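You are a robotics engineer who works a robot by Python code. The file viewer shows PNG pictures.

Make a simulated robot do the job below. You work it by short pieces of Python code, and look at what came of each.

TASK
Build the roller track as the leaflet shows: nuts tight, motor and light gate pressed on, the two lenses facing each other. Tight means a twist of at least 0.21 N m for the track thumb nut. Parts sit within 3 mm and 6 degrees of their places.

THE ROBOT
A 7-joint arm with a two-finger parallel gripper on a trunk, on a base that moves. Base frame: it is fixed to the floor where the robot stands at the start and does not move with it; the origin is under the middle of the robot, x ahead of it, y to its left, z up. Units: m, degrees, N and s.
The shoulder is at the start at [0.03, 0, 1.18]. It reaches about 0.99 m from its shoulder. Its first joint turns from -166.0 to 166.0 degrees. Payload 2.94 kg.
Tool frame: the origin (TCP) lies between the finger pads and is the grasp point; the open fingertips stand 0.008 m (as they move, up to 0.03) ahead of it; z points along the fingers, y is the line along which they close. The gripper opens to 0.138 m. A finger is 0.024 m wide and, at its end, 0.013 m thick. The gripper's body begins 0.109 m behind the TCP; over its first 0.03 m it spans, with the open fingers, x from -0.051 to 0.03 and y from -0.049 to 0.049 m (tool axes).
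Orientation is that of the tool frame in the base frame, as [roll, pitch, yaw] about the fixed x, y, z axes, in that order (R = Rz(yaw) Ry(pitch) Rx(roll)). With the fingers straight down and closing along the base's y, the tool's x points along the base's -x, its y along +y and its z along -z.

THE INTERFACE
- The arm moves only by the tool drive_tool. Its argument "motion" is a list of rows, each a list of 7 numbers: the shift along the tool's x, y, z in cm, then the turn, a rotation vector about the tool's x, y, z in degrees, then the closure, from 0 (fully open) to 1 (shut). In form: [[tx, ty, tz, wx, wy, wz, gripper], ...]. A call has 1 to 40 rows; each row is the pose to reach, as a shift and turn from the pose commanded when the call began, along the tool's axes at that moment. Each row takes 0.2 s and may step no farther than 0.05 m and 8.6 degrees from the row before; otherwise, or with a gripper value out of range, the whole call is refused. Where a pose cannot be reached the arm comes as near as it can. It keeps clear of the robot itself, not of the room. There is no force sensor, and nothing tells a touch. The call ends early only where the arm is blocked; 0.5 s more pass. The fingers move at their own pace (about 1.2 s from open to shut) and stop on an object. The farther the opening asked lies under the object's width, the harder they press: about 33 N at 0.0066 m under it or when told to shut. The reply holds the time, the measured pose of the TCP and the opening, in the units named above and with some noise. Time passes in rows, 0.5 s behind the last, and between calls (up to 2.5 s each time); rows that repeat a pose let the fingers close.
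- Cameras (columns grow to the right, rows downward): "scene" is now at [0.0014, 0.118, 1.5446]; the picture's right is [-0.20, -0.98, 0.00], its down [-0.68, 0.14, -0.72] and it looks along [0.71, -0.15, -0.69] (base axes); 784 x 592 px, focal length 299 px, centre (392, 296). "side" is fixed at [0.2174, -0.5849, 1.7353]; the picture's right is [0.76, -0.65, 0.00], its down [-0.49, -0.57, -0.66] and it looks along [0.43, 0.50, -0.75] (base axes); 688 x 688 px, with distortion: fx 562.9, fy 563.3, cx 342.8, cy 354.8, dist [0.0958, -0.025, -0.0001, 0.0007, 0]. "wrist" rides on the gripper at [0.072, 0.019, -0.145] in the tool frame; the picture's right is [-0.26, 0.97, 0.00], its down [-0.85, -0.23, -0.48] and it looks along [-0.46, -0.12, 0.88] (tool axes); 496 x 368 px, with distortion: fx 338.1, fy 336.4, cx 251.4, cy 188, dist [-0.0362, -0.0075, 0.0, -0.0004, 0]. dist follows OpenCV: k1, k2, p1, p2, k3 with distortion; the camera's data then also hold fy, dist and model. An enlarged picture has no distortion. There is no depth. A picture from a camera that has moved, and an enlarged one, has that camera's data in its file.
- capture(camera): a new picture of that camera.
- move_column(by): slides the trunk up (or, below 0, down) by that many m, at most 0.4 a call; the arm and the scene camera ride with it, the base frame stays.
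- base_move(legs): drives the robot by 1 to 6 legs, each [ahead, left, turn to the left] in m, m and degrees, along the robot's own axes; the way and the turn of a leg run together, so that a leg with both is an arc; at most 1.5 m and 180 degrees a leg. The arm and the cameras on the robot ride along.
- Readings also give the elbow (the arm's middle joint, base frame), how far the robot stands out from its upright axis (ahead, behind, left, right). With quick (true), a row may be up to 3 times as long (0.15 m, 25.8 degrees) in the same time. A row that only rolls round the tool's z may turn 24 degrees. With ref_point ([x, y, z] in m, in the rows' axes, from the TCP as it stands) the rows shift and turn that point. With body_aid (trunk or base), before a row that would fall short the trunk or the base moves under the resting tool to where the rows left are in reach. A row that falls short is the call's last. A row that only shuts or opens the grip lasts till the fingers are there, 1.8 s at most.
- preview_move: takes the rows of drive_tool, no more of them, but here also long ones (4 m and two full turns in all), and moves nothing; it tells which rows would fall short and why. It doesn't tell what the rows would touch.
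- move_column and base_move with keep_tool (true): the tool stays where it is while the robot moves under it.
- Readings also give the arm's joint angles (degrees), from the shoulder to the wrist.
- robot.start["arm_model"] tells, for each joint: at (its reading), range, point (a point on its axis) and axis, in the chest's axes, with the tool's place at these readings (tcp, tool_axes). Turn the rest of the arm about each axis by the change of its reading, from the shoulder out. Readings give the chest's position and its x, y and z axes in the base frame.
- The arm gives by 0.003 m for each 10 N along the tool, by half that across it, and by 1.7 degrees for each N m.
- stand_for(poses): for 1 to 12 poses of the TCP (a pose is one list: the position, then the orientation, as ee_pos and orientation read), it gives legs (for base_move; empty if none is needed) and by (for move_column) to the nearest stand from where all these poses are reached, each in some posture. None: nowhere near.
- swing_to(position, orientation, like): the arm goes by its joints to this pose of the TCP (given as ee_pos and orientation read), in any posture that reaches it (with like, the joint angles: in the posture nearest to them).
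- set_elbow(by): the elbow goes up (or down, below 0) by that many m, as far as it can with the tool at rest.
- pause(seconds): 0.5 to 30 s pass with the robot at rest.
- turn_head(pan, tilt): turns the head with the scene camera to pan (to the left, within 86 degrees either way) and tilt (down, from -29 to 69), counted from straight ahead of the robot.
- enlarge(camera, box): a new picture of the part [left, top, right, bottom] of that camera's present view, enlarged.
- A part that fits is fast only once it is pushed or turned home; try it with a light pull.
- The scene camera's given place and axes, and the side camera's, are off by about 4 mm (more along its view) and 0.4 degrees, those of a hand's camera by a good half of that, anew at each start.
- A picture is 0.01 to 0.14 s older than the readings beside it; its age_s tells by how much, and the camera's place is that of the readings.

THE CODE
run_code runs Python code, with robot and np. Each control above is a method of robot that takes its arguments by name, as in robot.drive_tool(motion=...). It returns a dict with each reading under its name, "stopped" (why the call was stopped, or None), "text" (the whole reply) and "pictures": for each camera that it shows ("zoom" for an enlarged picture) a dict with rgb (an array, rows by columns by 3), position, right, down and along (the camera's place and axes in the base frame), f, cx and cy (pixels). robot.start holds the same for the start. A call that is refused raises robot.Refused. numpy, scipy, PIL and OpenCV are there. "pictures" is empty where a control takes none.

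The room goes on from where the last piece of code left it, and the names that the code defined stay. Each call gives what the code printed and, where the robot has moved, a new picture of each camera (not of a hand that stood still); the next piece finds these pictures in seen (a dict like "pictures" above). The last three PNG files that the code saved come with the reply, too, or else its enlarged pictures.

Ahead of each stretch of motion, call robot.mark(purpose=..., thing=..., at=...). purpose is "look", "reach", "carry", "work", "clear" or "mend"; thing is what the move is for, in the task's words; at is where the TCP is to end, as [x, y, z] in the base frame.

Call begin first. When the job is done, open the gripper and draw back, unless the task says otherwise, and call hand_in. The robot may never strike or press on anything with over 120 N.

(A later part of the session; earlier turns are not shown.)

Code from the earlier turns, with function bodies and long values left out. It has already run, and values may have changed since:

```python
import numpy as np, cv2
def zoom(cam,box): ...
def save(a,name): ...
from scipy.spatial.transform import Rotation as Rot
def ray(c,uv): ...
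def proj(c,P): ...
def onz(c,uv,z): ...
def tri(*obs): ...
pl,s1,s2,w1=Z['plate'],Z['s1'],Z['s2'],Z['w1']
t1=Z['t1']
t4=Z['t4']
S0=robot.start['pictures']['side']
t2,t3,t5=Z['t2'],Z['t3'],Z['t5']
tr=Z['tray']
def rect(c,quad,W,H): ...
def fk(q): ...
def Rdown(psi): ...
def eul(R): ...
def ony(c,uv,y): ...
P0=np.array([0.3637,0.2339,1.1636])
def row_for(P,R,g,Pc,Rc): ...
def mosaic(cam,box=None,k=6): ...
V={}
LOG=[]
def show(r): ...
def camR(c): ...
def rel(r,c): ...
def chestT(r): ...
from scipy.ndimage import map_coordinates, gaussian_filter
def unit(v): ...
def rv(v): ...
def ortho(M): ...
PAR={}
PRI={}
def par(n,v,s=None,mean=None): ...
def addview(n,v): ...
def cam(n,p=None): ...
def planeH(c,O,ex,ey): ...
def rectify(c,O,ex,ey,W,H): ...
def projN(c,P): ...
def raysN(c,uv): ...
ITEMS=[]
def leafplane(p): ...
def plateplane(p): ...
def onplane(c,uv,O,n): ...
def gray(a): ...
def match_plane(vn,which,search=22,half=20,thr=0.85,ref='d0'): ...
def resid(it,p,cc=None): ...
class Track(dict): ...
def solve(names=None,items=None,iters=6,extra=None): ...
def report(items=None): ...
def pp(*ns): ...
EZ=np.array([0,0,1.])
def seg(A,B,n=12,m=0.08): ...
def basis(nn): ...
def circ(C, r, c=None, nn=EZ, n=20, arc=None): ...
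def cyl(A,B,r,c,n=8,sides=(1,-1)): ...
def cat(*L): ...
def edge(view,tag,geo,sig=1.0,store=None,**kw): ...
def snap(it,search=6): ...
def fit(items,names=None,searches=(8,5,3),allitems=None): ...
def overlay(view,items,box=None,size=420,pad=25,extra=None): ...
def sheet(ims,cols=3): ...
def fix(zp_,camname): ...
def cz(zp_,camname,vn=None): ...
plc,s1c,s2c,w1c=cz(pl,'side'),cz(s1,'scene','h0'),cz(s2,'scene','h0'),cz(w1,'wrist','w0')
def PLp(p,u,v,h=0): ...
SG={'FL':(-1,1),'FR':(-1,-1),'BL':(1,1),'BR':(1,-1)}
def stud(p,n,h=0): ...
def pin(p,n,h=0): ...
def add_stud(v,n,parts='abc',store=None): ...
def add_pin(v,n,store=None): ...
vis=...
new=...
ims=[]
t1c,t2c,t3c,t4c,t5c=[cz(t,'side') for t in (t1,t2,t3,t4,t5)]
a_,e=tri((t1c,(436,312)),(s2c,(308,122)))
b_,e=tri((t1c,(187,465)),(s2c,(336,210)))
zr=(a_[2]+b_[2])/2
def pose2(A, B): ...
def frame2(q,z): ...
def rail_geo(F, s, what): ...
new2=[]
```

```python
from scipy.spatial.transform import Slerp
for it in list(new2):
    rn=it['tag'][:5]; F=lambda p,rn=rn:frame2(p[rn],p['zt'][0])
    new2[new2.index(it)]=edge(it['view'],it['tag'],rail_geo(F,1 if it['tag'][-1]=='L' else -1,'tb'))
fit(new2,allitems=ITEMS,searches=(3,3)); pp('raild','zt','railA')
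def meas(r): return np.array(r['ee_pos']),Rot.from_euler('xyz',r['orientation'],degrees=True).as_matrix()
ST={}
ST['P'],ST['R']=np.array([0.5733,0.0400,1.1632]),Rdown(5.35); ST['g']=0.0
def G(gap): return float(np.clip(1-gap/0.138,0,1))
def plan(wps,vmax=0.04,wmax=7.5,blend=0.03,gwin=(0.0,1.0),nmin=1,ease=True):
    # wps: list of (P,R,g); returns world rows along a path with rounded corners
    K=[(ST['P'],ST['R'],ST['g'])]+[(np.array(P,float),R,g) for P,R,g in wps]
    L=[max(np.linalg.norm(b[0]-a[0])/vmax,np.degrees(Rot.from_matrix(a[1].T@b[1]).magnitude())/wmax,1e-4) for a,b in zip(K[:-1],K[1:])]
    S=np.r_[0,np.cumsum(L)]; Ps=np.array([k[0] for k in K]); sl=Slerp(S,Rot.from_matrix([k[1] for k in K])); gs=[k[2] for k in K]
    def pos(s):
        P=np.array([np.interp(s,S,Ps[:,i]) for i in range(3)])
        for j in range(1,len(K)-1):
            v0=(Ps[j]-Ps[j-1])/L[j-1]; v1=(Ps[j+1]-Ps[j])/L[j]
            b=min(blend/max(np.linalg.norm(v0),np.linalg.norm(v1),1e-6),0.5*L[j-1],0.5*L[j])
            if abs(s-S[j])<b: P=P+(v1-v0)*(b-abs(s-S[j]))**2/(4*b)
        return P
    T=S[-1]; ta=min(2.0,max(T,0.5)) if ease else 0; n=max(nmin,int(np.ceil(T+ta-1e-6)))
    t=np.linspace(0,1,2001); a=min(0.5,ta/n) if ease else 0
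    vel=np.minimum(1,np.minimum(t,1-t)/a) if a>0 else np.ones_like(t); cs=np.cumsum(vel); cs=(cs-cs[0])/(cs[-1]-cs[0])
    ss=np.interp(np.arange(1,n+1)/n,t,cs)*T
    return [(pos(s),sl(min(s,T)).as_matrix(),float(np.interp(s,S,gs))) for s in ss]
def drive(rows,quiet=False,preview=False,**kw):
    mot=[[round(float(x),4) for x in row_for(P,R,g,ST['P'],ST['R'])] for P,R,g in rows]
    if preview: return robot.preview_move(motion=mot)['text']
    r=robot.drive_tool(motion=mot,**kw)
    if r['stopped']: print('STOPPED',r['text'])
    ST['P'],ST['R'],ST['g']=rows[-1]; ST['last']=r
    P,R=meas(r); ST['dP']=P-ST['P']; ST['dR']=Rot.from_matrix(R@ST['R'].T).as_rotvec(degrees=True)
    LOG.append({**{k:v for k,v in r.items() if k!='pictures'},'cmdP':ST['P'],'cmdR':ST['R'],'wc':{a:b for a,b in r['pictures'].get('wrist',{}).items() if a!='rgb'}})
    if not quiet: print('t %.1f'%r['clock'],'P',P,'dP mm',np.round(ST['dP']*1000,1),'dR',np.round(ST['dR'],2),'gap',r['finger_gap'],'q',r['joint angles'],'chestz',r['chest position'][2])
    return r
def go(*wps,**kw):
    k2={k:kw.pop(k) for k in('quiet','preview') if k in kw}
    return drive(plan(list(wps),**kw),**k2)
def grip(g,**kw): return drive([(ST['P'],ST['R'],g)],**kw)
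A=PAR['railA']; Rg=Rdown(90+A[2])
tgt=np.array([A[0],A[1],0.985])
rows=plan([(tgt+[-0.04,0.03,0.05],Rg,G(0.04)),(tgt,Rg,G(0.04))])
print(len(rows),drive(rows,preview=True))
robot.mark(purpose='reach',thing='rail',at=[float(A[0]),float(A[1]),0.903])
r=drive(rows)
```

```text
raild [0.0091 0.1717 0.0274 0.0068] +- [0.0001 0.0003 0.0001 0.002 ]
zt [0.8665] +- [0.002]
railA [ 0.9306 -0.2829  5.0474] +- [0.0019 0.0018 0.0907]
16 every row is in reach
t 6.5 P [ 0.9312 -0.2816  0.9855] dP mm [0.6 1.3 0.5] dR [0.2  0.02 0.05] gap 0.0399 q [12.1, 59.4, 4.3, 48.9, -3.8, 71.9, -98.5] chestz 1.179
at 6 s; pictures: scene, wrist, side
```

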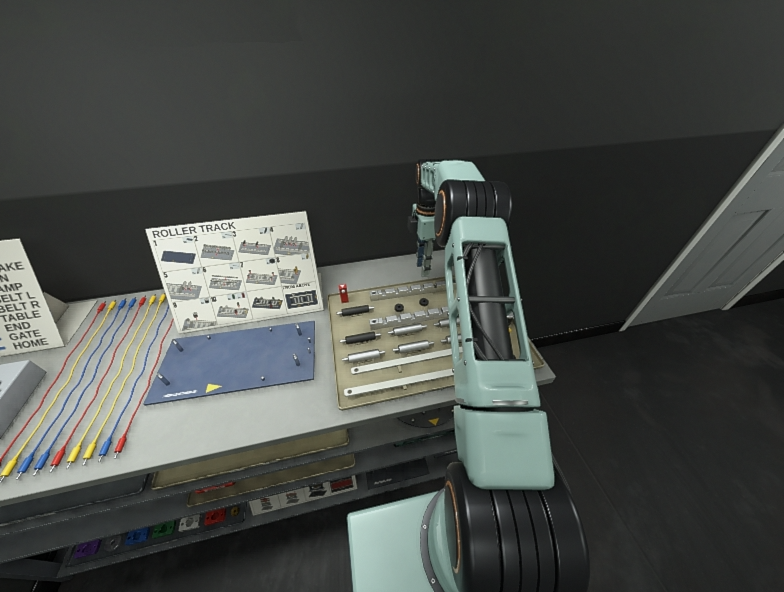

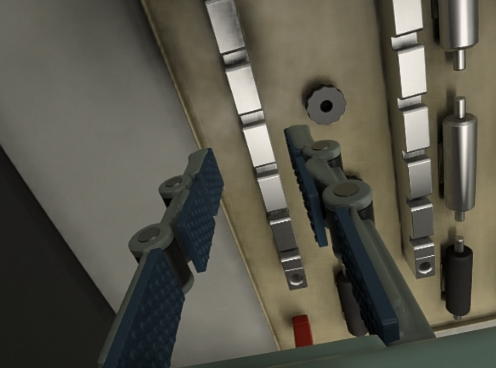

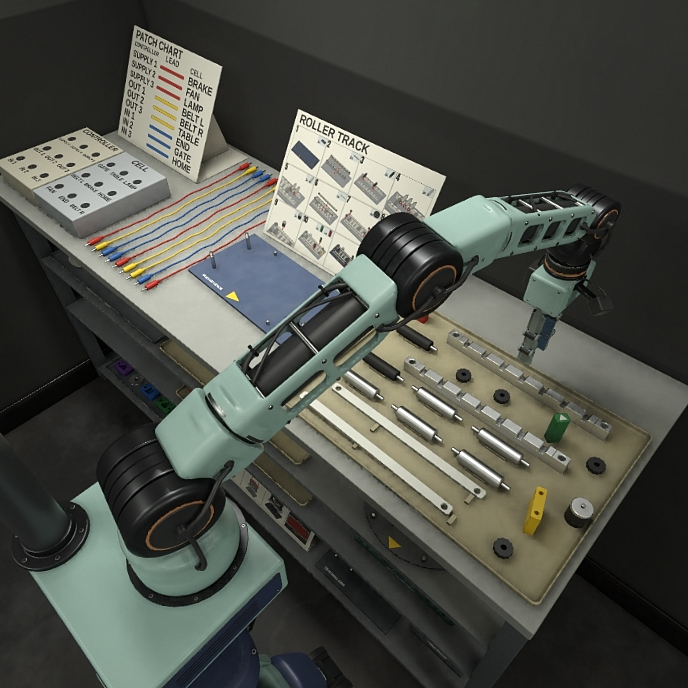

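```python
print(rel(r,r['pictures']['wrist']))
addview('w2',mosaic('wrist',[140,0,496,368],k=4))
addview('d2',mosaic('side',[500,270,615,385],k=6)); addview('h2',mosaic('scene',[345,190,475,288],k=6))
trc=cz(tr,'side')
RO={'k1':((213,98),(287,148)),'k2':((150,150),(226,203)),'sa':((112,181),(188,237)),'sb_':((248,216),(333,275)),'sc':((210,251),(296,315)),'sd':((356,290),(453,357)),'se':((320,329),(418,401))}
par('rold',[0.004,0.060,0.012,0.039],.002); par('rolz',[0.012],0.002)
for n,(a,b) in RO.items():
    A_,B_=onz(trc,a,0.8785),onz(trc,b,0.8785); par('r_'+n,pose2(A_,B_),[.01,.01,4]); print(n,PAR['r_'+n],np.linalg.norm(A_-B_))
def roller_geo(F,what='LRB'):
    def g(p,c):
        O,R=F(p); ra,La,rb,Lb=p['rold']; ax=R[:,1]; o=[]
        for s,k in((1,'L'),(-1,'R')):
            if k in what:
                facing=(c['position']-(O+s*La*ax))@(s*ax)>0
                o.append(cyl(O+s*(Lb+0.010)*ax,O+s*(La-0.002)*ax,ra,c,n=4))
                o.append(circ(O+s*(La-0.0004)*ax,ra-0.0002,c,nn=ax,n=5,arc=(180 if facing else 0,50)))
        if 'B' in what: o.append(cyl(O+(Lb-0.004)*ax,O-(Lb-0.004)*ax,rb,c,n=7))
        return cat(*o)
    return g
# the facing test is fixed per view by the geometry, so the point count stays the same
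new3=[]
RF=lambda n:(lambda p:frame2(p['r_'+n],p['zt'][0]+p['rolz'][0]))
for n in RO: new3.append(edge('d0','r_'+n,roller_geo(RF(n))))
fit(new3,names=['r_'+n for n in RO]+['rold'],searches=(8,5,3))
for v,ns in dict(h0='k1 k2 sa sb_ sc',h1='k1 k2 sa sb_ sc',w1='k1 k2 sa',w0='k1 k2 sa').items():
    for n in ns.split(): new3.append(edge(v,'r_'+n,roller_geo(RF(n))))
fit(new3,names=['r_'+n for n in RO]+['rold','rolz'],searches=(5,3,3))
pp('rold','rolz',*['r_'+n for n in RO])
save(sheet([overlay(it['view'],[it],size=260,pad=10) for it in new3[:15]],5),'a.png')
n4=[edge('w2','r_sb_',roller_geo(RF('sb_'))),edge('w2','r_k2',roller_geo(RF('k2'),'RB')),edge('w2','r_sd',roller_geo(RF('sd'),'L'))]
def railtop(F,s):
    def g(p,c):
        O,R=F(p); w,L,h,rh=p['raild']; W=lambda x,y,z:O+R@np.array([x,y,z])
        return cat(seg(W(-w,s*L,h),W(w,s*L,h),6,.15),seg(W(w,s*L,0),W(w,s*(L-0.2),0),12,.05))
    return g
n4+=[edge('w2','railBL',railtop(lambda p:frame2(p['railB'],p['zt'][0]),1)),edge('w2','railAL',rail_geo(lambda p:frame2(p['railA'],p['zt'][0]),1,'t'))]
save(overlay('w2',n4,box=[0,0,1430,1480],size=1000),'b.png')
```

```text
Traceback (most recent call last):
  File "code22", line 2, in <module>
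    print(rel(r,r['pictures']['wrist']))
                ~~~~~~~~~~~~~^^^^^^^^^
KeyError: 'wrist'
at 6 s; pictures: none, as the robot has not moved
```

```python
print(rel(r,seen['wrist']))
addview('w2',mosaic('wrist',[140,0,496,368],k=4))
addview('d2',mosaic('side',[500,270,615,385],k=6)); addview('h2',mosaic('scene',[345,190,475,288],k=6))
trc=cz(tr,'side')
RO={'k1':((213,98),(287,148)),'k2':((150,150),(226,203)),'sa':((112,181),(188,237)),'sb_':((248,216),(333,275)),'sc':((210,251),(296,315)),'sd':((356,290),(453,357)),'se':((320,329),(418,401))}
par('rold',[0.004,0.060,0.012,0.039],.002); par('rolz',[0.012],0.002)
for n,(a,b) in RO.items():
    A_,B_=onz(trc,a,0.8785),onz(trc,b,0.8785); par('r_'+n,pose2(A_,B_),[.01,.01,4]); print(n,PAR['r_'+n],np.linalg.norm(A_-B_))
def roller_geo(F,what='LRB'):
    def g(p,c):
        O,R=F(p); ra,La,rb,Lb=p['rold']; ax=R[:,1]; o=[]
        for s,k in((1,'L'),(-1,'R')):
            if k in what:
                facing=(c['position']-(O+s*La*ax))@(s*ax)>0
                o.append(cyl(O+s*(Lb+0.010)*ax,O+s*(La-0.002)*ax,ra,c,n=4))
                o.append(circ(O+s*(La-0.0004)*ax,ra-0.0002,c,nn=ax,n=5,arc=(180 if facing else 0,50)))
        if 'B' in what: o.append(cyl(O+(Lb-0.004)*ax,O-(Lb-0.004)*ax,rb,c,n=7))
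        return cat(*o)
    return g
new3=[]
RF=lambda n:(lambda p:frame2(p['r_'+n],p['zt'][0]+p['rolz'][0]))
for n in RO: new3.append(edge('d0','r_'+n,roller_geo(RF(n))))
fit(new3,names=['r_'+n for n in RO]+['rold'],searches=(8,5,3))
for v,ns in dict(h0='k1 k2 sa sb_ sc',h1='k1 k2 sa sb_ sc',w1='k1 k2 sa',w0='k1 k2 sa').items():
    for n in ns.split(): new3.append(edge(v,'r_'+n,roller_geo(RF(n))))
fit(new3,names=['r_'+n for n in RO]+['rold','rolz'],searches=(5,3,3))
pp('rold','rolz',*['r_'+n for n in RO])
save(sheet([overlay(it['view'],[it],size=260,pad=10) for it in new3[:15]],5),'a.png')
n4=[edge('w2','r_sb_',roller_geo(RF('sb_'))),edge('w2','r_k2',roller_geo(RF('k2'),'RB')),edge('w2','r_sd',roller_geo(RF('sd'),'L'))]
def railtop(F,s):
    def g(p,c):
        O,R=F(p); w,L,h,rh=p['raild']; W=lambda x,y,z:O+R@np.array([x,y,z])
        return cat(seg(W(-w,s*L,h),W(w,s*L,h),6,.15),seg(W(w,s*L,0),W(w,s*(L-0.2),0),12,.05))
    return g
n4+=[edge('w2','railBL',railtop(lambda p:frame2(p['railB'],p['zt'][0]),1)),edge('w2','railAL',rail_geo(lambda p:frame2(p['railA'],p['zt'][0]),1,'t'))]
save(overlay('w2',n4,box=[0,0,1430,1480],size=1000),'b.png')
```

```text
(array([ 0.0733,  0.0203, -0.1465]), array([-19.6656, -25.9502, 102.7411]))
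k1 [ 0.8603 -0.0635  3.8948] 0.10989291722001432
k2 [ 0.7523 -0.0756  5.4498] 0.10923619552177005
sa [ 0.691  -0.0821  5.2877] 0.10904988698405821
sb_ [ 0.7678 -0.2116  5.5352] 0.10880459996162388
sc [ 0.7055 -0.2189  4.9347] 0.11010356137180786
sd [ 0.782  -0.3473  5.6716] 0.10983493464457585
se [ 0.721  -0.3544  5.2556] 0.11020238309070626
rold [0.0039 0.0579 0.0119 0.039 ] +- [0.    0.    0.    0.002]
rolz [0.0117] +- [0.0001]
r_k1 [ 0.8606 -0.0633  6.3043] +- [0.0001 0.0001 0.0636]
r_k2 [ 0.7529 -0.0752  6.2882] +- [0.0001 0.0001 0.0536]
r_sa [ 0.6916 -0.0819  6.2932] +- [0.0001 0.0001 0.0483]
r_sb_ [ 0.7679 -0.2113  6.3196] +- [0.0001 0.0001 0.0782]
r_sc [ 0.7067 -0.2181  6.3044] +- [0.0001 0.0001 0.0712]
r_sd [ 0.7828 -0.3473  6.2895] +- [0.0001 0.0001 0.0924]
r_se [ 0.7216 -0.3541  6.2586] +- [0.0001 0.0001 0.0845]
at 6 s; pictures: a.png, b.png
```

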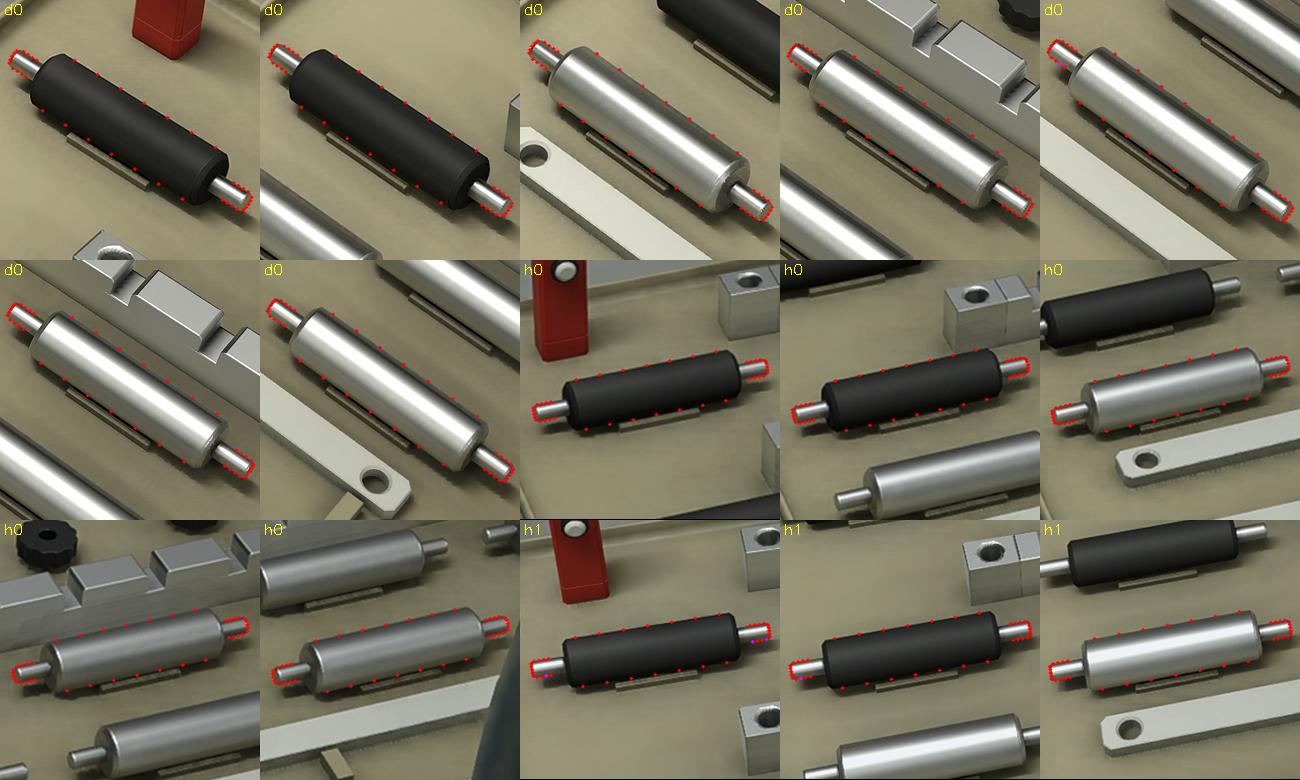

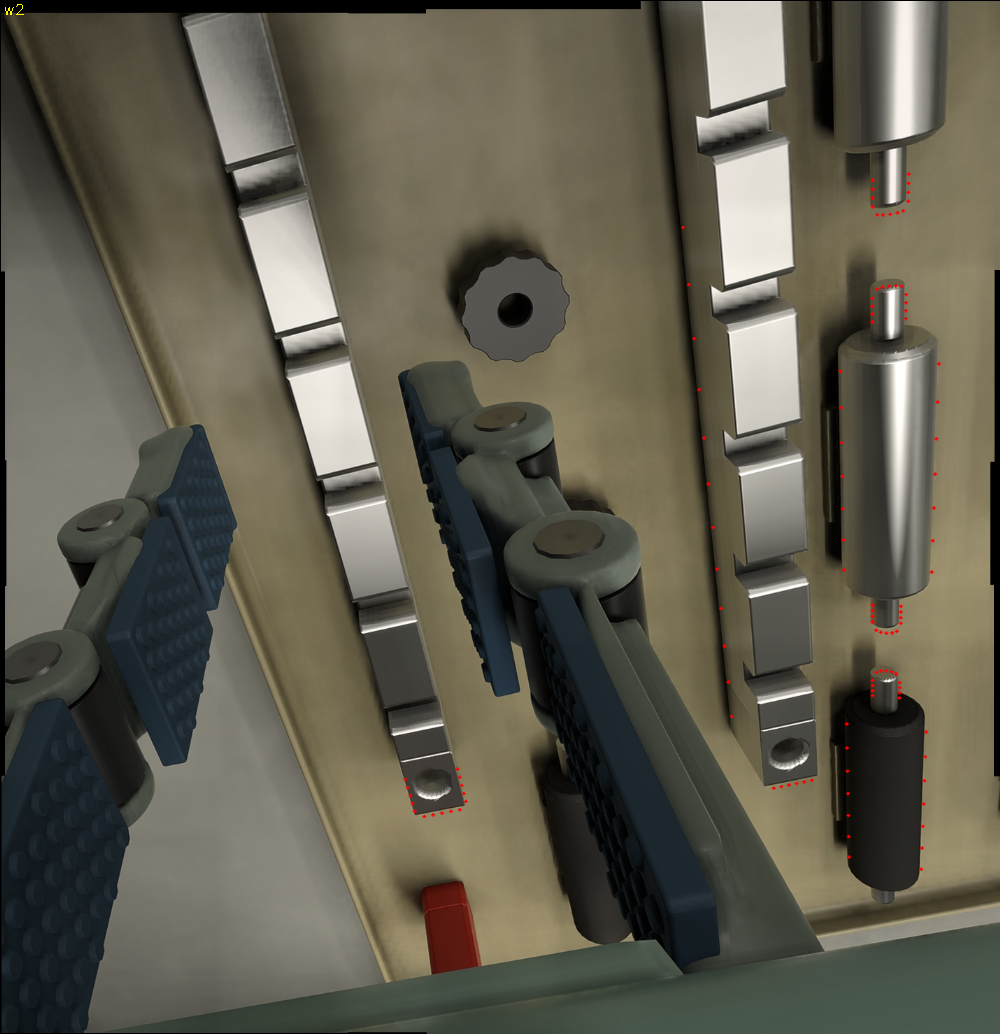

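```python
par('nutd',[0.015,0.012,0.0042],.003)
NU={'n1':onz(t1c,(480,538),0.879),'n2':onz(t2c,(24,88),0.879),'n3':onz(t2c,(548,478),0.879),'n4':onz(t3c,(139,472),0.879)}
for n,P_ in NU.items(): par(n,P_[:2],.01)
def nut_geo(n): return lambda p,c:circ(np.r_[p[n],p['zt'][0]+p['nutd'][1]],p['nutd'][2],c,n=14)
n5=[edge('d0',n,nut_geo(n)) for n in NU]+[edge('h1','n1',nut_geo('n1')),edge('h1','n2',nut_geo('n2')),edge('w1','n1',nut_geo('n1'))]
fit(n5,names=list(NU)+['nutd'],searches=(5,3,3))
n4.append(edge('w2','n2',nut_geo('n2')))
match_plane('h2','leaf')
fit(n4,names=['v_w2'],searches=(12,8,5))
fit(n4+n5+new3,allitems=ITEMS,searches=(4,3))
pp('m_side','m_scene','m_wrist','zp','zt','pl','st','railA','railB','nutd','v_w0','v_w1','v_w2','v_h0','v_h1',*NU)
report(n4)
save(overlay('w2',n4,box=[500,0,1430,1480],size=600),'a.png')
save(V['d2'],'b.png'); save(V['h2'],'c.png')
```

```text
m_side [-0.0024 -0.0024  0.0028  0.2015 -0.0533 -0.0021] +- [0.0014 0.0013 0.0022 0.0283 0.0539 0.0581]
m_scene [ 0.0013  0.0013  0.0015  0.0294 -0.3357  0.2075] +- [0.0012 0.0014 0.0018 0.0441 0.0618 0.0602]
m_wrist [-0.0016  0.0016  0.0024 -0.0432  0.0776 -0.0444] +- [0.0008 0.001  0.0016 0.0567 0.0601 0.0778]
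zp [0.8723] +- [0.0018]
zt [0.8665] +- [0.0018]
pl [0.7307 0.2516 3.458 ] +- [0.0005 0.0005 0.0761]
st [0.0518 0.1592] +- [0.0001 0.0002]
railA [ 0.9315 -0.2834  5.0324] +- [0.0007 0.0008 0.08  ]
railB [ 0.8157 -0.2756  6.5045] +- [0.0007 0.0008 0.0786]
nutd [0.015  0.0136 0.0045] +- [0.003  0.0002 0.    ]
v_w0 [ 0.0003 -0.     -0.0003 -0.0277 -0.061  -0.0161] +- [0.0004 0.0004 0.0004 0.0528 0.0523 0.0474]
v_w1 [-0.0005  0.0001  0.0002  0.0167  0.0276 -0.0391] +- [0.0004 0.0004 0.0003 0.0539 0.0515 0.0473]
v_w2 [ 0.0001 -0.      0.0002  0.0041  0.0458  0.0481] +- [0.0005 0.0005 0.0004 0.0648 0.0619 0.0523]
v_h0 [-0.      0.0001  0.0001  0.0153 -0.0065 -0.0089] +- [0.0004 0.0004 0.0004 0.0311 0.0314 0.0288]
v_h1 [ 0.     -0.     -0.0001 -0.0147  0.0005  0.0126] +- [0.0004 0.0004 0.0004 0.0311 0.0314 0.0288]
n1 [ 0.8603 -0.199 ] +- [0.0006 0.0007]
n2 [ 0.8756 -0.28  ] +- [0.0007 0.0008]
n3 [ 0.8777 -0.4762] +- [0.0009 0.0011]
n4 [ 0.6424 -0.4663] +- [0.001  0.0011]
w2 r_sb_ 40 med|r| 0.13; w2 r_k2 27 med|r| 0.26; w2 r_sd 13 med|r| 0.11; w2 railBL 18 med|r| 0.28; w2 railAL 15 med|r| 0.41; w2 n2 14 med|r| 0.81;
at 6 s; pictures: a.png, b.png, c.png
```

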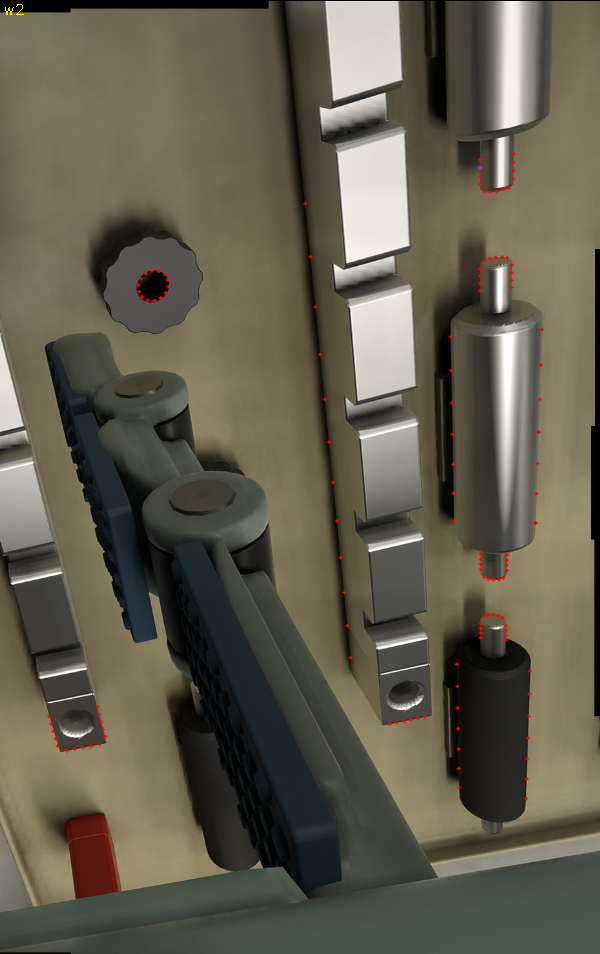

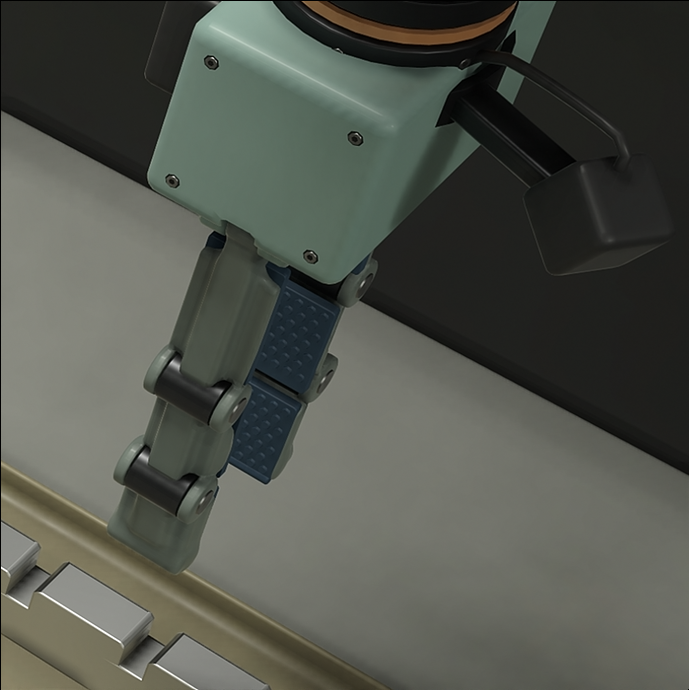

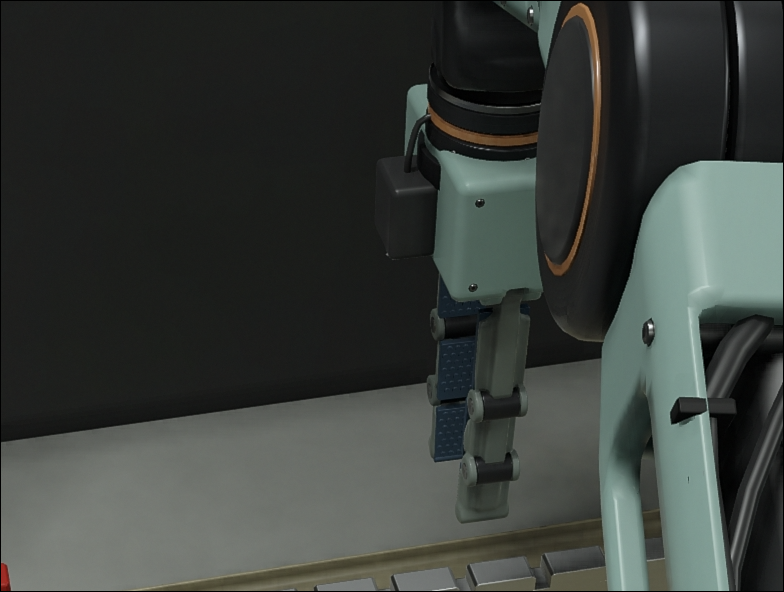

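```python
Pm,Rm=meas(r)
a_,e=tri((cam('d2'),(267,484)),(cam('w2'),(289,611)));print(a_,e,'tool',ST['R'].T@(a_-ST['P']),Rm.T@(a_-Pm))
a_,e=tri((cam('h2'),(435,461)),(cam('w2'),(337,748)));print(a_,e,'tool',ST['R'].T@(a_-ST['P']),Rm.T@(a_-Pm))
c=cam('w2'); print('cam in cmd tool',ST['R'].T@(c['position']-ST['P']),Rot.from_matrix(ST['R'].T@camR(c)).as_rotvec(degrees=True))
c=cam('w0'); print('cam in start tool',Rdown(0).T@(c['position']-P0),Rot.from_matrix(Rdown(0).T@camR(c)).as_rotvec(degrees=True))
def crop(v,box,s=3):
    c=V[v] if isinstance(v,str) else v
    M=np.float32([[s,0,-box[0]*s],[0,s,-box[1]*s]]); im=cv2.warpAffine(c['rgb'],M,(int((box[2]-box[0])*s),int((box[3]-box[1])*s)),flags=cv2.INTER_CUBIC)
    return im
im=crop('w2',[150,470,750,1000],1.8); save(np.clip(im.astype(float)**0.7*6,0,255).astype(np.uint8),'a.png')
```

```text
[ 0.9525 -0.2914  0.9594] [0.5, 0.5] tool [ 0.0104 -0.0211  0.0256] [ 0.0117 -0.0204  0.0261]
[ 0.9505 -0.2687  0.9596] [0.0, 0.0] tool [-0.0123 -0.0211  0.0254] [-0.011  -0.0204  0.0259]
cam in cmd tool [ 0.0704  0.0174 -0.1451] [-19.9938 -26.0265 102.6364]
cam in start tool [ 0.0687  0.0165 -0.1443] [-20.0211 -26.0178 102.6676]
at 6 s; pictures: a.png
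```

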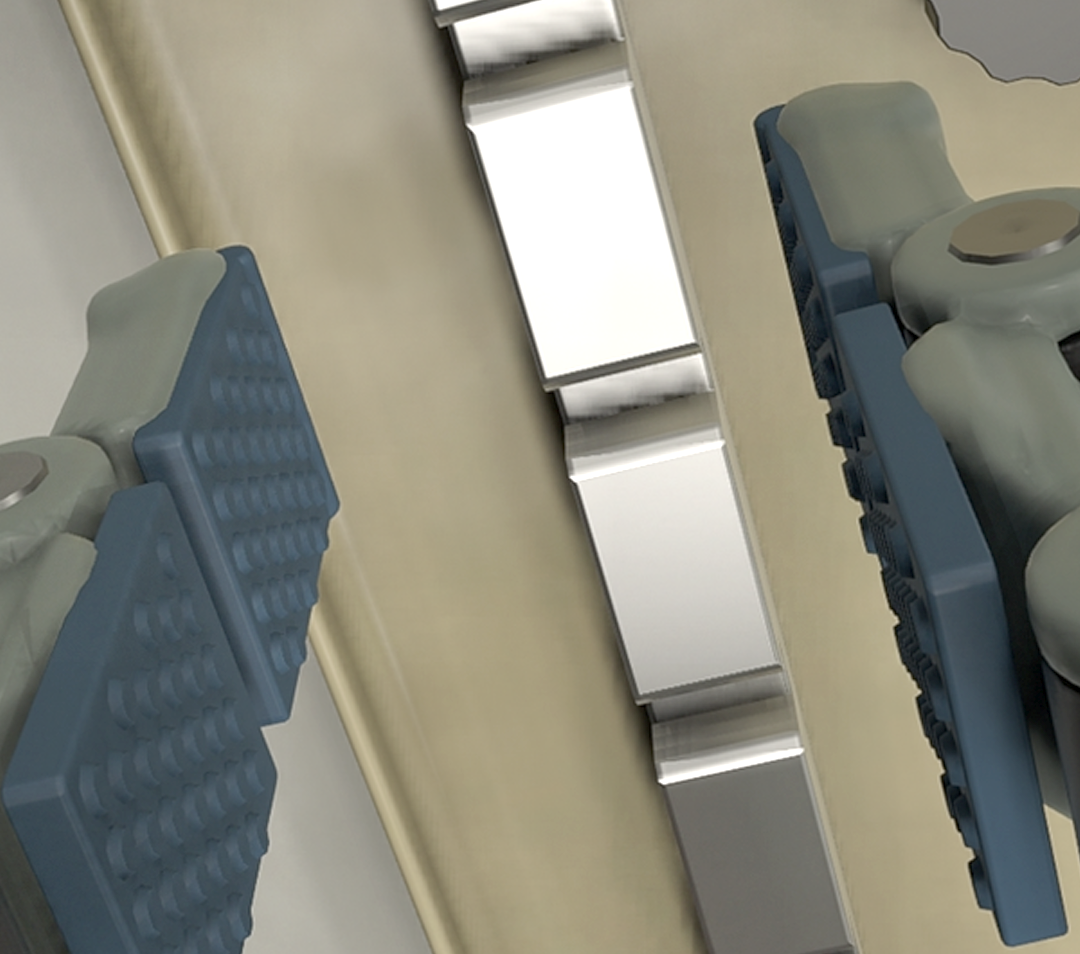

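```python
ST['P']=ST['P']+[0.0008,0.0011,0.0003]
A=PAR['railA']; Rg=Rdown(90+A[2])
tgt=np.array([A[0],A[1],0.902])
r=go((tgt,Rg,G(0.036)),vmax=0.03)
r=grip(1.0)
```

```text
t 7.9 P [ 0.93   -0.2841  0.9036] dP mm [-1.5 -0.7  1.6] dR [0.18 0.22 0.07] gap 0.0362 q [12.4, 65.4, 4.4, 51.0, -4.3, 64.0, -98.4] chestz 1.179
t 8.6 P [ 0.9302 -0.2841  0.9037] dP mm [-1.3 -0.7  1.7] dR [0.18 0.22 0.07] gap 0.0179 q [12.4, 65.4, 4.4, 50.9, -4.3, 64.0, -98.4] chestz 1.179
at 9 s; pictures: scene, wrist, side
```

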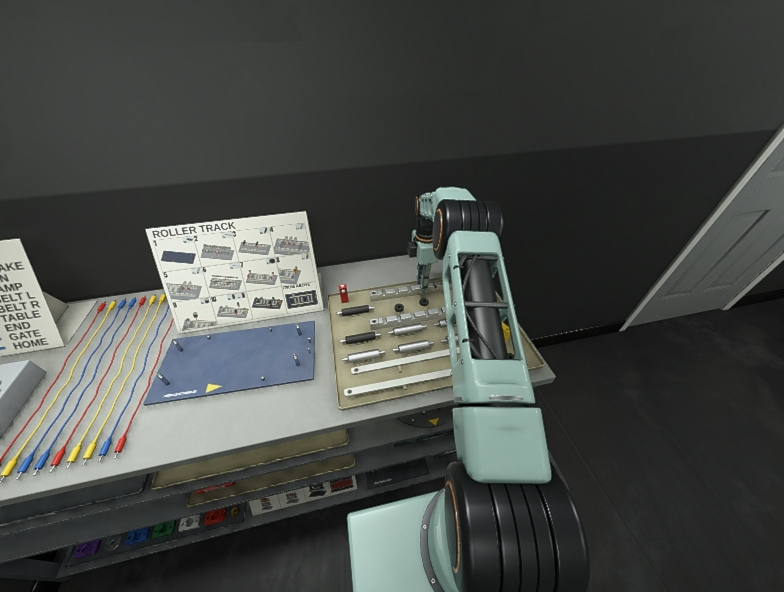

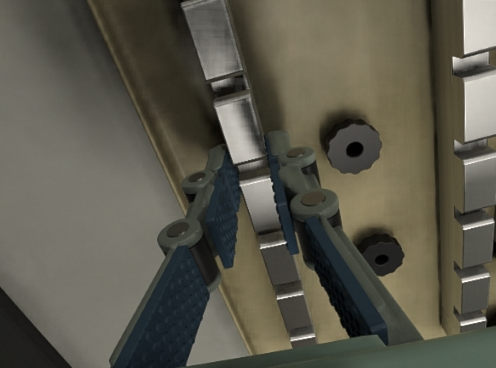

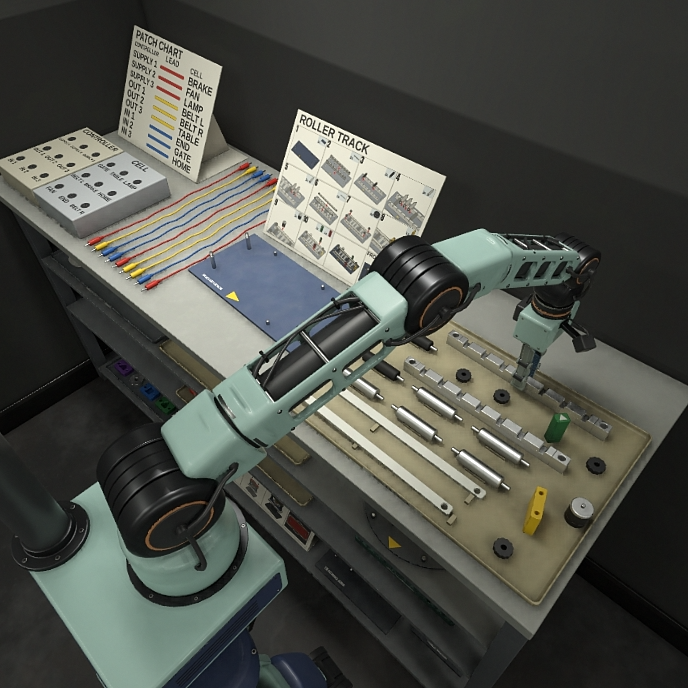

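```python
addview('w3',mosaic('wrist',[160,0,496,368],k=4))
V['w3']['ee']=meas(r); V['w3']['cmd']=(ST['P'],ST['R'])
d0c=cam('d0'); h1c=cam('h1')
S0c=dict(cz({k:v for k,v in S0.items()},'side')); S0c['dist']=S0['dist']; S0c['fy']=S0['fy']
for n,uv in [('table near right corner',(531,634)),('table edge mid',(320,447)),('table edge left',(110,277))]: print(n,onz(S0c,uv,0.864))
print(onz(s1c,(784,420),0.864),onz(s1c,(75,590),0.864))
robot.mark(purpose='carry',thing='rail',at=[0.7824,0.2547,0.908])
Rp=Rdown(90+PAR['pl'][2])
r=go((ST['P']+[0,0,0.095],ST['R'],1),([0.80,-0.10,1.0],Rp,1),vmax=0.035)
```

```text
table near right corner [ 0.5801 -0.5654  0.864 ]
table edge mid [ 0.547 -0.136  0.864]
table edge left [0.4728 0.5405 0.864 ]
[ 0.519  -0.0372  0.864 ] [0.4789 0.4454 0.864 ]
t 11.4 P [ 0.8012 -0.1031  0.998 ] dP mm [ 1.2 -3.1 -2. ] dR [-0.21  0.09 -0.16] gap 0.0179 q [-4.7, 37.4, 4.2, 88.0, -3.3, 54.7, -78.2] chestz 1.1787
at 11 s; pictures: scene, wrist, side, 193_zoom.png, 194_zoom.png, 195_zoom.png
```

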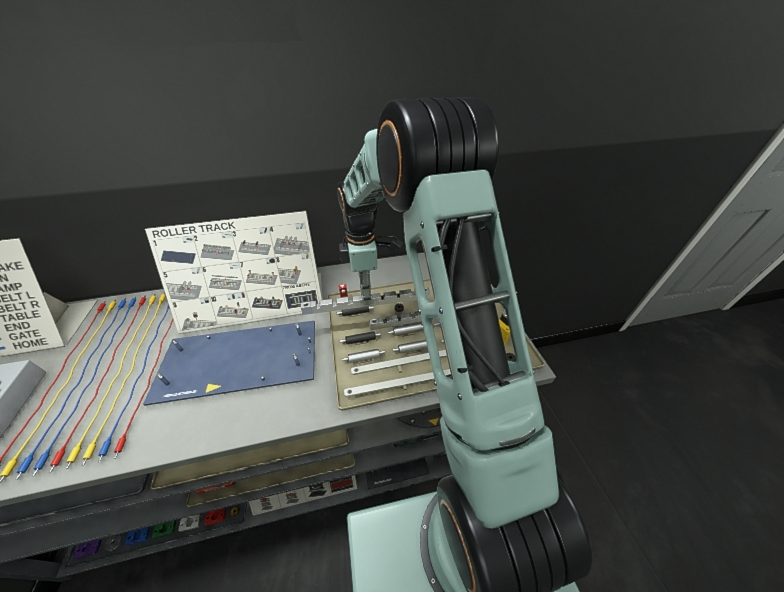

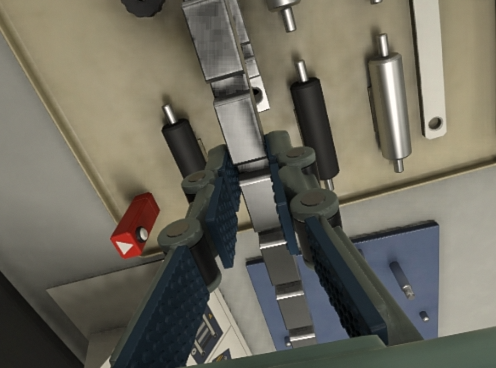

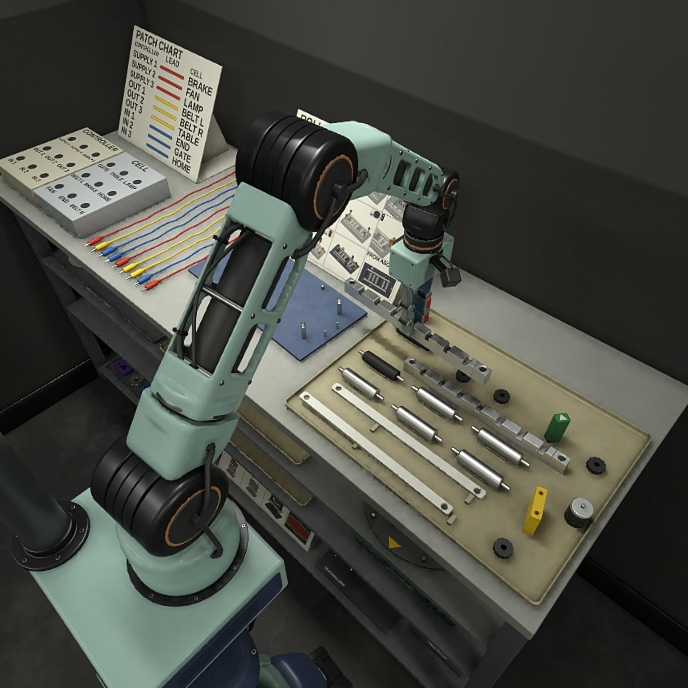

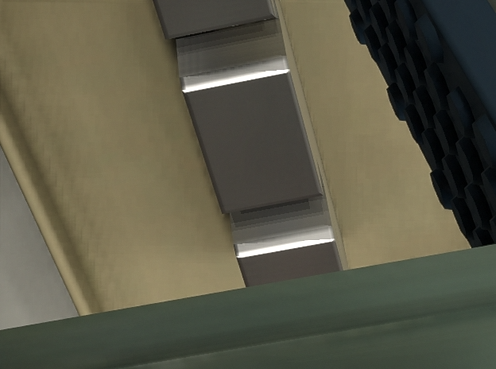

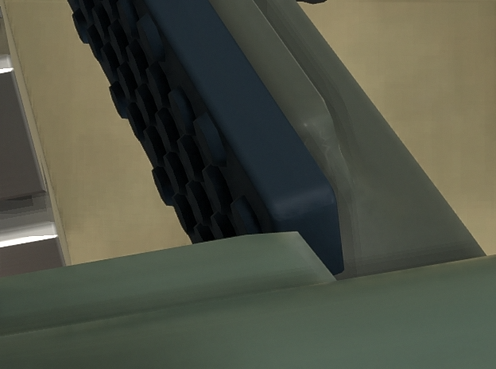

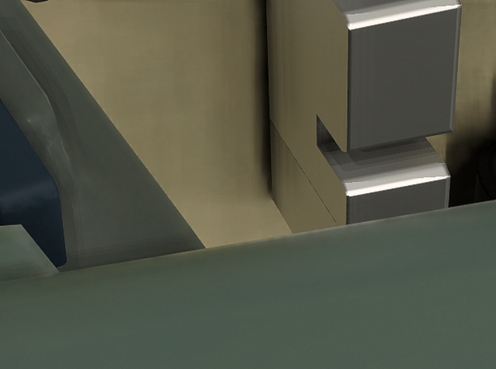

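```python
def blank(): save(np.zeros((8,8,3),np.uint8),'z.png')
addview('w4',mosaic('wrist',[100,0,496,368],k=4)); V['w4']['ee']=meas(r); V['w4']['cmd']=(ST['P'],ST['R'])
print(rel(r,seen['wrist']))
n6=[edge('w4','r_sa',roller_geo(RF('sa'))),edge('w4','r_k2',roller_geo(RF('k2'),'RB')),edge('w4','r_k1',roller_geo(RF('k1'),'R')),edge('w4','r_sb_',roller_geo(RF('sb_'),'L'))]+add_stud('w4','FR')+add_pin('w4','pr')
n6.append(edge('w4','FRt',lambda p,c:circ(stud(p,'FR',p['sh'][1]),p['sr'][2],c,n=10)))
fit(n6,names=['v_w4'],searches=(14,8,5,3))
n7=[edge('w3','n1',nut_geo('n1')),edge('w3','n2',nut_geo('n2'))]
def railedge(F,a,b,sx=1,top=False):
    def g(p,c):
        O,R=F(p); w,L,h,rh=p['raild']; W=lambda x,y,z:O+R@np.array([x,y,z])
        return seg(W(sx*w,a,h*top),W(sx*w,b,h*top),16,0)
    return g
n7.append(edge('w3','railBe',railedge(lambda p:frame2(p['railB'],p['zt'][0]),-0.06,0.14)))
fit(n7,names=['v_w3'],searches=(12,8,5,3))
fit(n6+n7+n5,allitems=ITEMS,searches=(3,3))
pp('m_side','m_scene','m_wrist','zp','zt','pl','nutd','v_w0','v_w1','v_w2','v_w3','v_w4')
report(n6+n7)
for v in('w3','w4'):
    c=cam(v)
    for k in('ee','cmd'):
        P_,R_=V[v][k]; print(v,k,R_.T@(c['position']-P_),Rot.from_matrix(R_.T@camR(c)).as_rotvec(degrees=True))
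save(np.hstack([overlay('w4',n6,box=[0,0,1600,1480],size=650),overlay('w3',n7,box=[0,0,1600,1480],size=650)]),'a.png')
```

```text
(array([ 0.0715,  0.0202, -0.146 ]), array([-19.8248, -26.2296, 102.6591]))
m_side [-0.0031 -0.0023  0.002   0.1988 -0.0499  0.0082] +- [0.0013 0.0013 0.002  0.0275 0.0507 0.0545]
m_scene [ 0.0009  0.0016  0.0005  0.0183 -0.3288  0.2118] +- [0.001  0.0014 0.0017 0.042  0.0595 0.0573]
m_wrist [-0.0011  0.001   0.0018 -0.0365  0.0926 -0.0996] +- [0.0006 0.001  0.0016 0.0472 0.0549 0.071 ]
zp [0.8719] +- [0.0018]
zt [0.8662] +- [0.0018]
pl [0.7303 0.2523 3.4474] +- [0.0004 0.0004 0.0717]
nutd [0.015  0.0135 0.0045] +- [0.003  0.0002 0.    ]
v_w0 [ 0.0004 -0.0001 -0.0003 -0.0206 -0.085   0.0441] +- [0.0004 0.0004 0.0004 0.0484 0.0486 0.0408]
v_w1 [-0.0005  0.0002  0.0003  0.0198  0.007   0.0233] +- [0.0004 0.0004 0.0003 0.0504 0.0475 0.0406]
v_w2 [ 0.      0.0005  0.0008 -0.0201  0.0055  0.1046] +- [0.0004 0.0004 0.0003 0.0578 0.0549 0.0471]
v_w3 [ 0.0003 -0.0004  0.0001  0.0561 -0.018   0.0156] +- [0.0004 0.0004 0.0004 0.07   0.0684 0.0686]
v_w4 [-0.0002 -0.0002 -0.0008 -0.0411  0.1052 -0.2036] +- [0.0004 0.0004 0.0003 0.0558 0.0563 0.0451]
w4 r_sa 40 med|r| 0.11; w4 r_k2 27 med|r| 0.13; w4 r_k1 13 med|r| 0.19; w4 r_sb_ 13 med|r| 0.17; w4 FRa 16 med|r| 0.06; w4 FRb 6 med|r| 0.17; w4 FRc 6 med|r| 0.06; w4 pra 11 med|r| 0.08; w4 FRt 10 med|r| 0.18; w3 n1 14 med|r| 0.00; w3 n2 14 med|r| 0.00; w3 railBe 16 med|r| 0.19; 
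w3 ee [ 0.0694  0.0174 -0.1439] [-19.926  -25.9685 102.7607]
w3 cmd [ 0.0705  0.0182 -0.1454] [-20.259  -25.9158 102.7306]
w4 ee [ 0.0706  0.0185 -0.1455] [-19.9671 -26.1912 102.3026]
w4 cmd [ 0.0732  0.0175 -0.1438] [-19.8284 -26.0008 102.5048]
at 11 s; pictures: a.png
```

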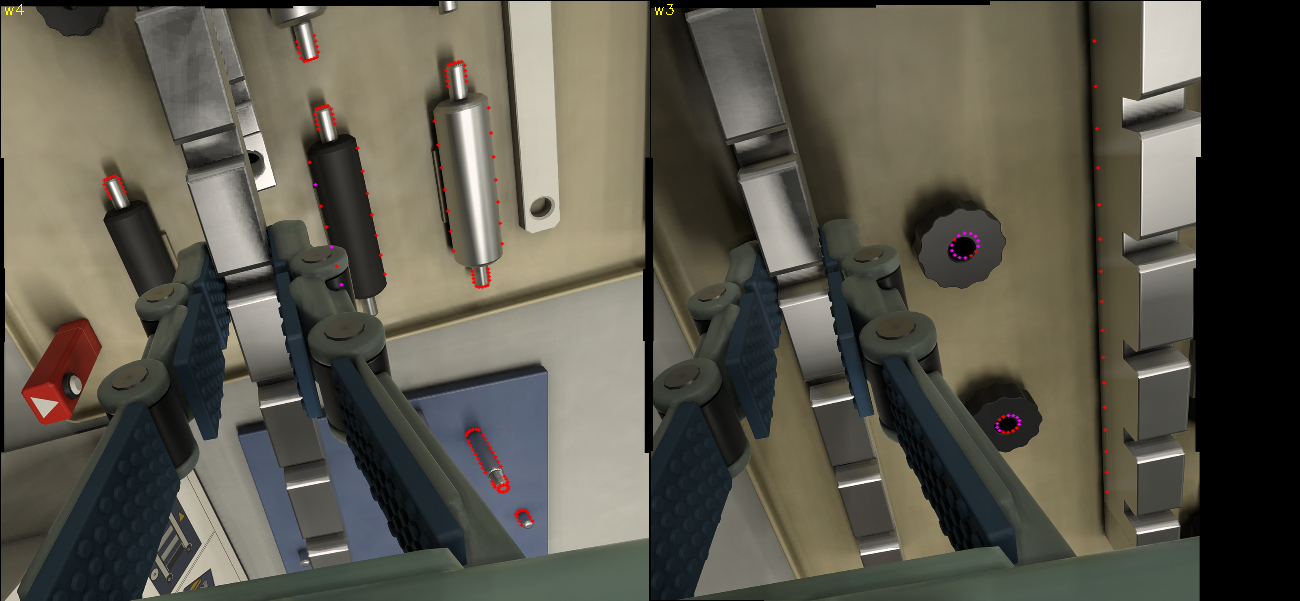

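```python
ITEMS[:]=[it for it in ITEMS if it['view']!='w3']
for n in PRI:
    if n.startswith('v_w'): PRI[n][1][3:]=0.1
def addview(n,v):
    V[n]=v; v['name']=n; v['R0']=ortho(camR(v))
    if v['cam']=='wrist': par('v_'+n,np.zeros(6),[.0005]*3+[.1]*3)
    if v['cam']=='scene': par('v_'+n,np.zeros(6),[.0007]*3+[.06]*3)
    v['cmd']=(ST['P'].copy(),ST['R'].copy()); v['ee']=meas(ST['last'])
def base(legs,**kw):
    r0=ST['last']; r=show(robot.base_move(legs=legs,**kw))
    if r['stopped']: print(r['text'])
    p0,Rc0=chestT(r0); p1,Rc1=chestT(r)
    dy=np.degrees(np.arctan2(Rc1[1,0],Rc1[0,0])-np.arctan2(Rc0[1,0],Rc0[0,0])); D=rv([0,0,dy])
    Pa,Ra=meas(r0); Pb,Rb=meas(r)
    ST['P']=Pb-D@(Pa-ST['P']); ST['R']=D@ST['R']; ST['last']=r
    print('heading change',dy)
    return r
r=base([[0.0,0.197,0.0]])
```

```text
t 13.6 stop None P [0.7826 0.0928 0.9976] o [179.9, -0.3, -86.7] gap 0.0179 
 q [-4.7, 37.4, 4.2, 88.0, -3.3, 54.7, -78.2] base [0.215, -0.0294, 5.6] chest [0.2159, -0.0332, 1.1793]
heading change 0.0
at 14 s; pictures: scene, wrist, side
```

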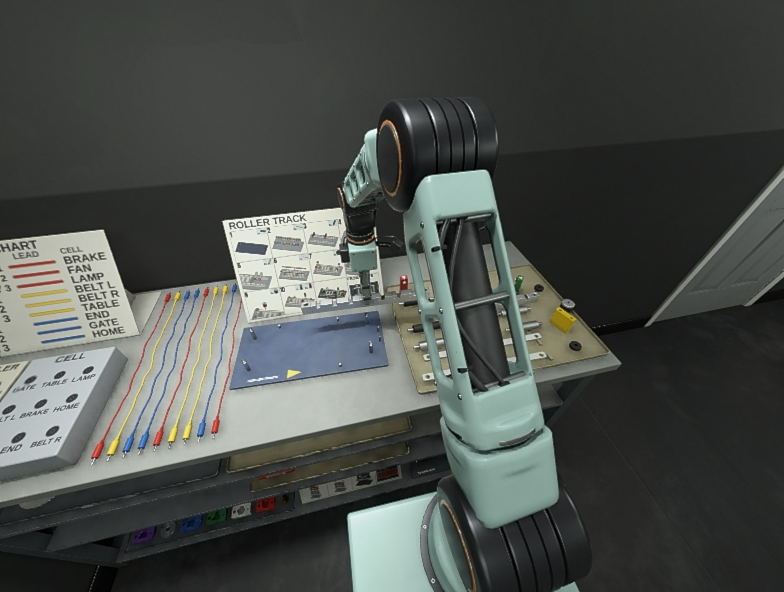

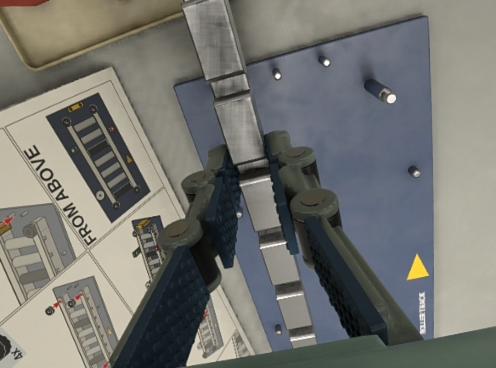

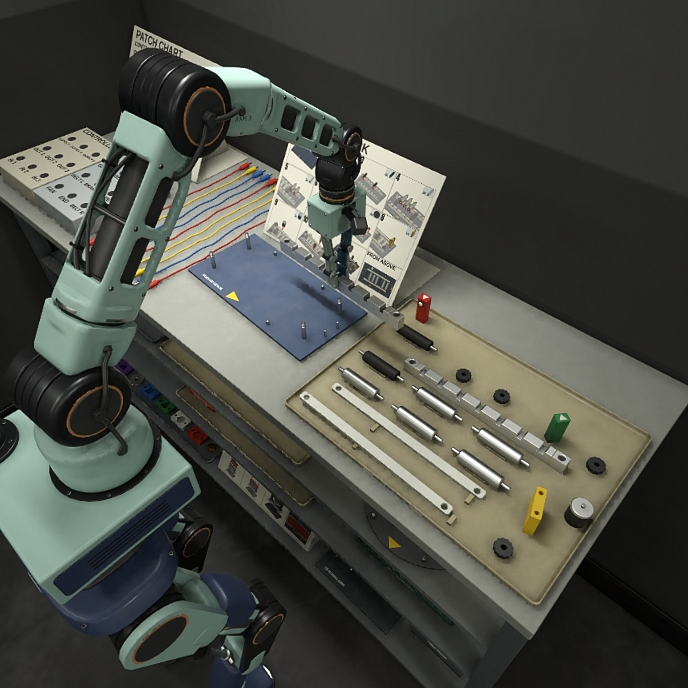

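```python
addview('w5',mosaic('wrist',[0,0,496,368],k=4)); addview('h5',mosaic('scene',[220,205,420,395],k=6)); addview('d5',mosaic('side',[270,230,420,345],k=6))
n8=[]
for v,ns in {'w5':'FR pr sf sb','h5':'FL FR BL pm pr'}.items():
    for n in ns.split():
        n8+= add_stud(v,n) if n in SG else add_pin(v,n)
        if n in SG: n8.append(edge(v,n+'t',lambda p,c,n=n:circ(stud(p,n,p['sh'][1]),p['sr'][2],c,n=10)))
for v in('w5','h5'):
    print(match_plane(v,'leaf',search=12),match_plane(v,'plate',search=12,half=16))
    solve(['v_'+v])
fit(n8,allitems=ITEMS,searches=(4,3))
pp('m_side','m_scene','m_wrist','zp','zt','pl','st','v_w5','v_h5'); report([it for it in ITEMS if it['view'] in('w5','h5')])
def frame6(q): return q[:3].copy(),rv([0,0,q[5]])@rv([q[3],q[4],0])
Pm,Rm=meas(r)
par('held',[Pm[0],Pm[1],Pm[2]-0.037,0,0,3.3],[.005,.005,.005,2,2,2])
FH=lambda p:frame6(p['held'])
tmp=[]
edge('d5','R',rail_geo(FH,-1,'tb'),store=tmp); edge('d5','L',rail_geo(FH,1,'tb'),store=tmp); edge('h5','L',rail_geo(FH,1,'tb'),store=tmp)
fit(tmp,names=['held'],searches=(10,7,5,3)); pp('held'); report(tmp)
save(sheet([overlay(it['view'],[it],size=400) for it in tmp],3),'a.png')
```

```text
21 7
72 7
m_side [-0.0039 -0.0011 -0.0023  0.1962 -0.0331  0.0244] +- [0.0011 0.0013 0.0018 0.0252 0.0465 0.0494]
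m_scene [ 0.0018  0.0026 -0.0028  0.0185 -0.3135  0.2212] +- [0.0009 0.0013 0.0015 0.0388 0.0543 0.0525]
m_wrist [-0.0013 -0.0004  0.0002 -0.0447  0.0616 -0.0667] +- [0.0005 0.0009 0.0016 0.0489 0.0543 0.07  ]
zp [0.871] +- [0.0018]
zt [0.8653] +- [0.0018]
pl [0.7296 0.2529 3.4261] +- [0.0004 0.0004 0.0655]
st [0.052  0.1599] +- [0.0001 0.0002]
v_w5 [-0.0005 -0.0005 -0.0015  0.0342 -0.0847  0.0705] +- [0.0004 0.0003 0.0003 0.0529 0.0534 0.0466]
v_h5 [ 0.0005 -0.     -0.0001 -0.0011  0.0143 -0.0206] +- [0.0005 0.0005 0.0004 0.0353 0.0351 0.0284]
w5 FRa 16 med|r| 0.08; w5 FRb 6 med|r| 0.97; w5 FRc 6 med|r| 0.23; w5 FRt 10 med|r| 0.11; w5 pra 11 med|r| 0.12; w5 sfa 15 med|r| 0.09; w5 sba 15 med|r| 0.21; h5 FLa 16 med|r| 0.08; h5 FLb 6 med|r| 0.14; h5 FLc 6 med|r| 0.03; h5 FLt 10 med|r| 0.14; h5 FRa 16 med|r| 0.11; h5 FRb 6 med|r| 0.28; h5 FRc 6 med|r| 0.07; h5 FRt 10 med|r| 0.12; h5 BLa 16 med|r| 0.05; h5 BLb 6 med|r| 0.15; h5 BLc 6 med|r| 0.07; h5 BLt 10 med|r| 0.21; h5 pma 11 med|r| 0.08; h5 pra 11 med|r| 0.10; w5 leaf 42 med|r| 0.05; w5 plate 14 med|r| 0.08; h5 leaf 144 med|r| 0.06; h5 plate 14 med|r| 0.05; 
held [ 0.7828  0.0907  0.9611 -0.4614 -0.064   3.3116] +- [0.0003 0.0002 0.0003 0.0529 0.3398 0.0449]
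d5 R 26 med|r| 0.58; d5 L 26 med|r| 0.34; h5 L 26 med|r| 0.47;
at 14 s; pictures: a.png
```

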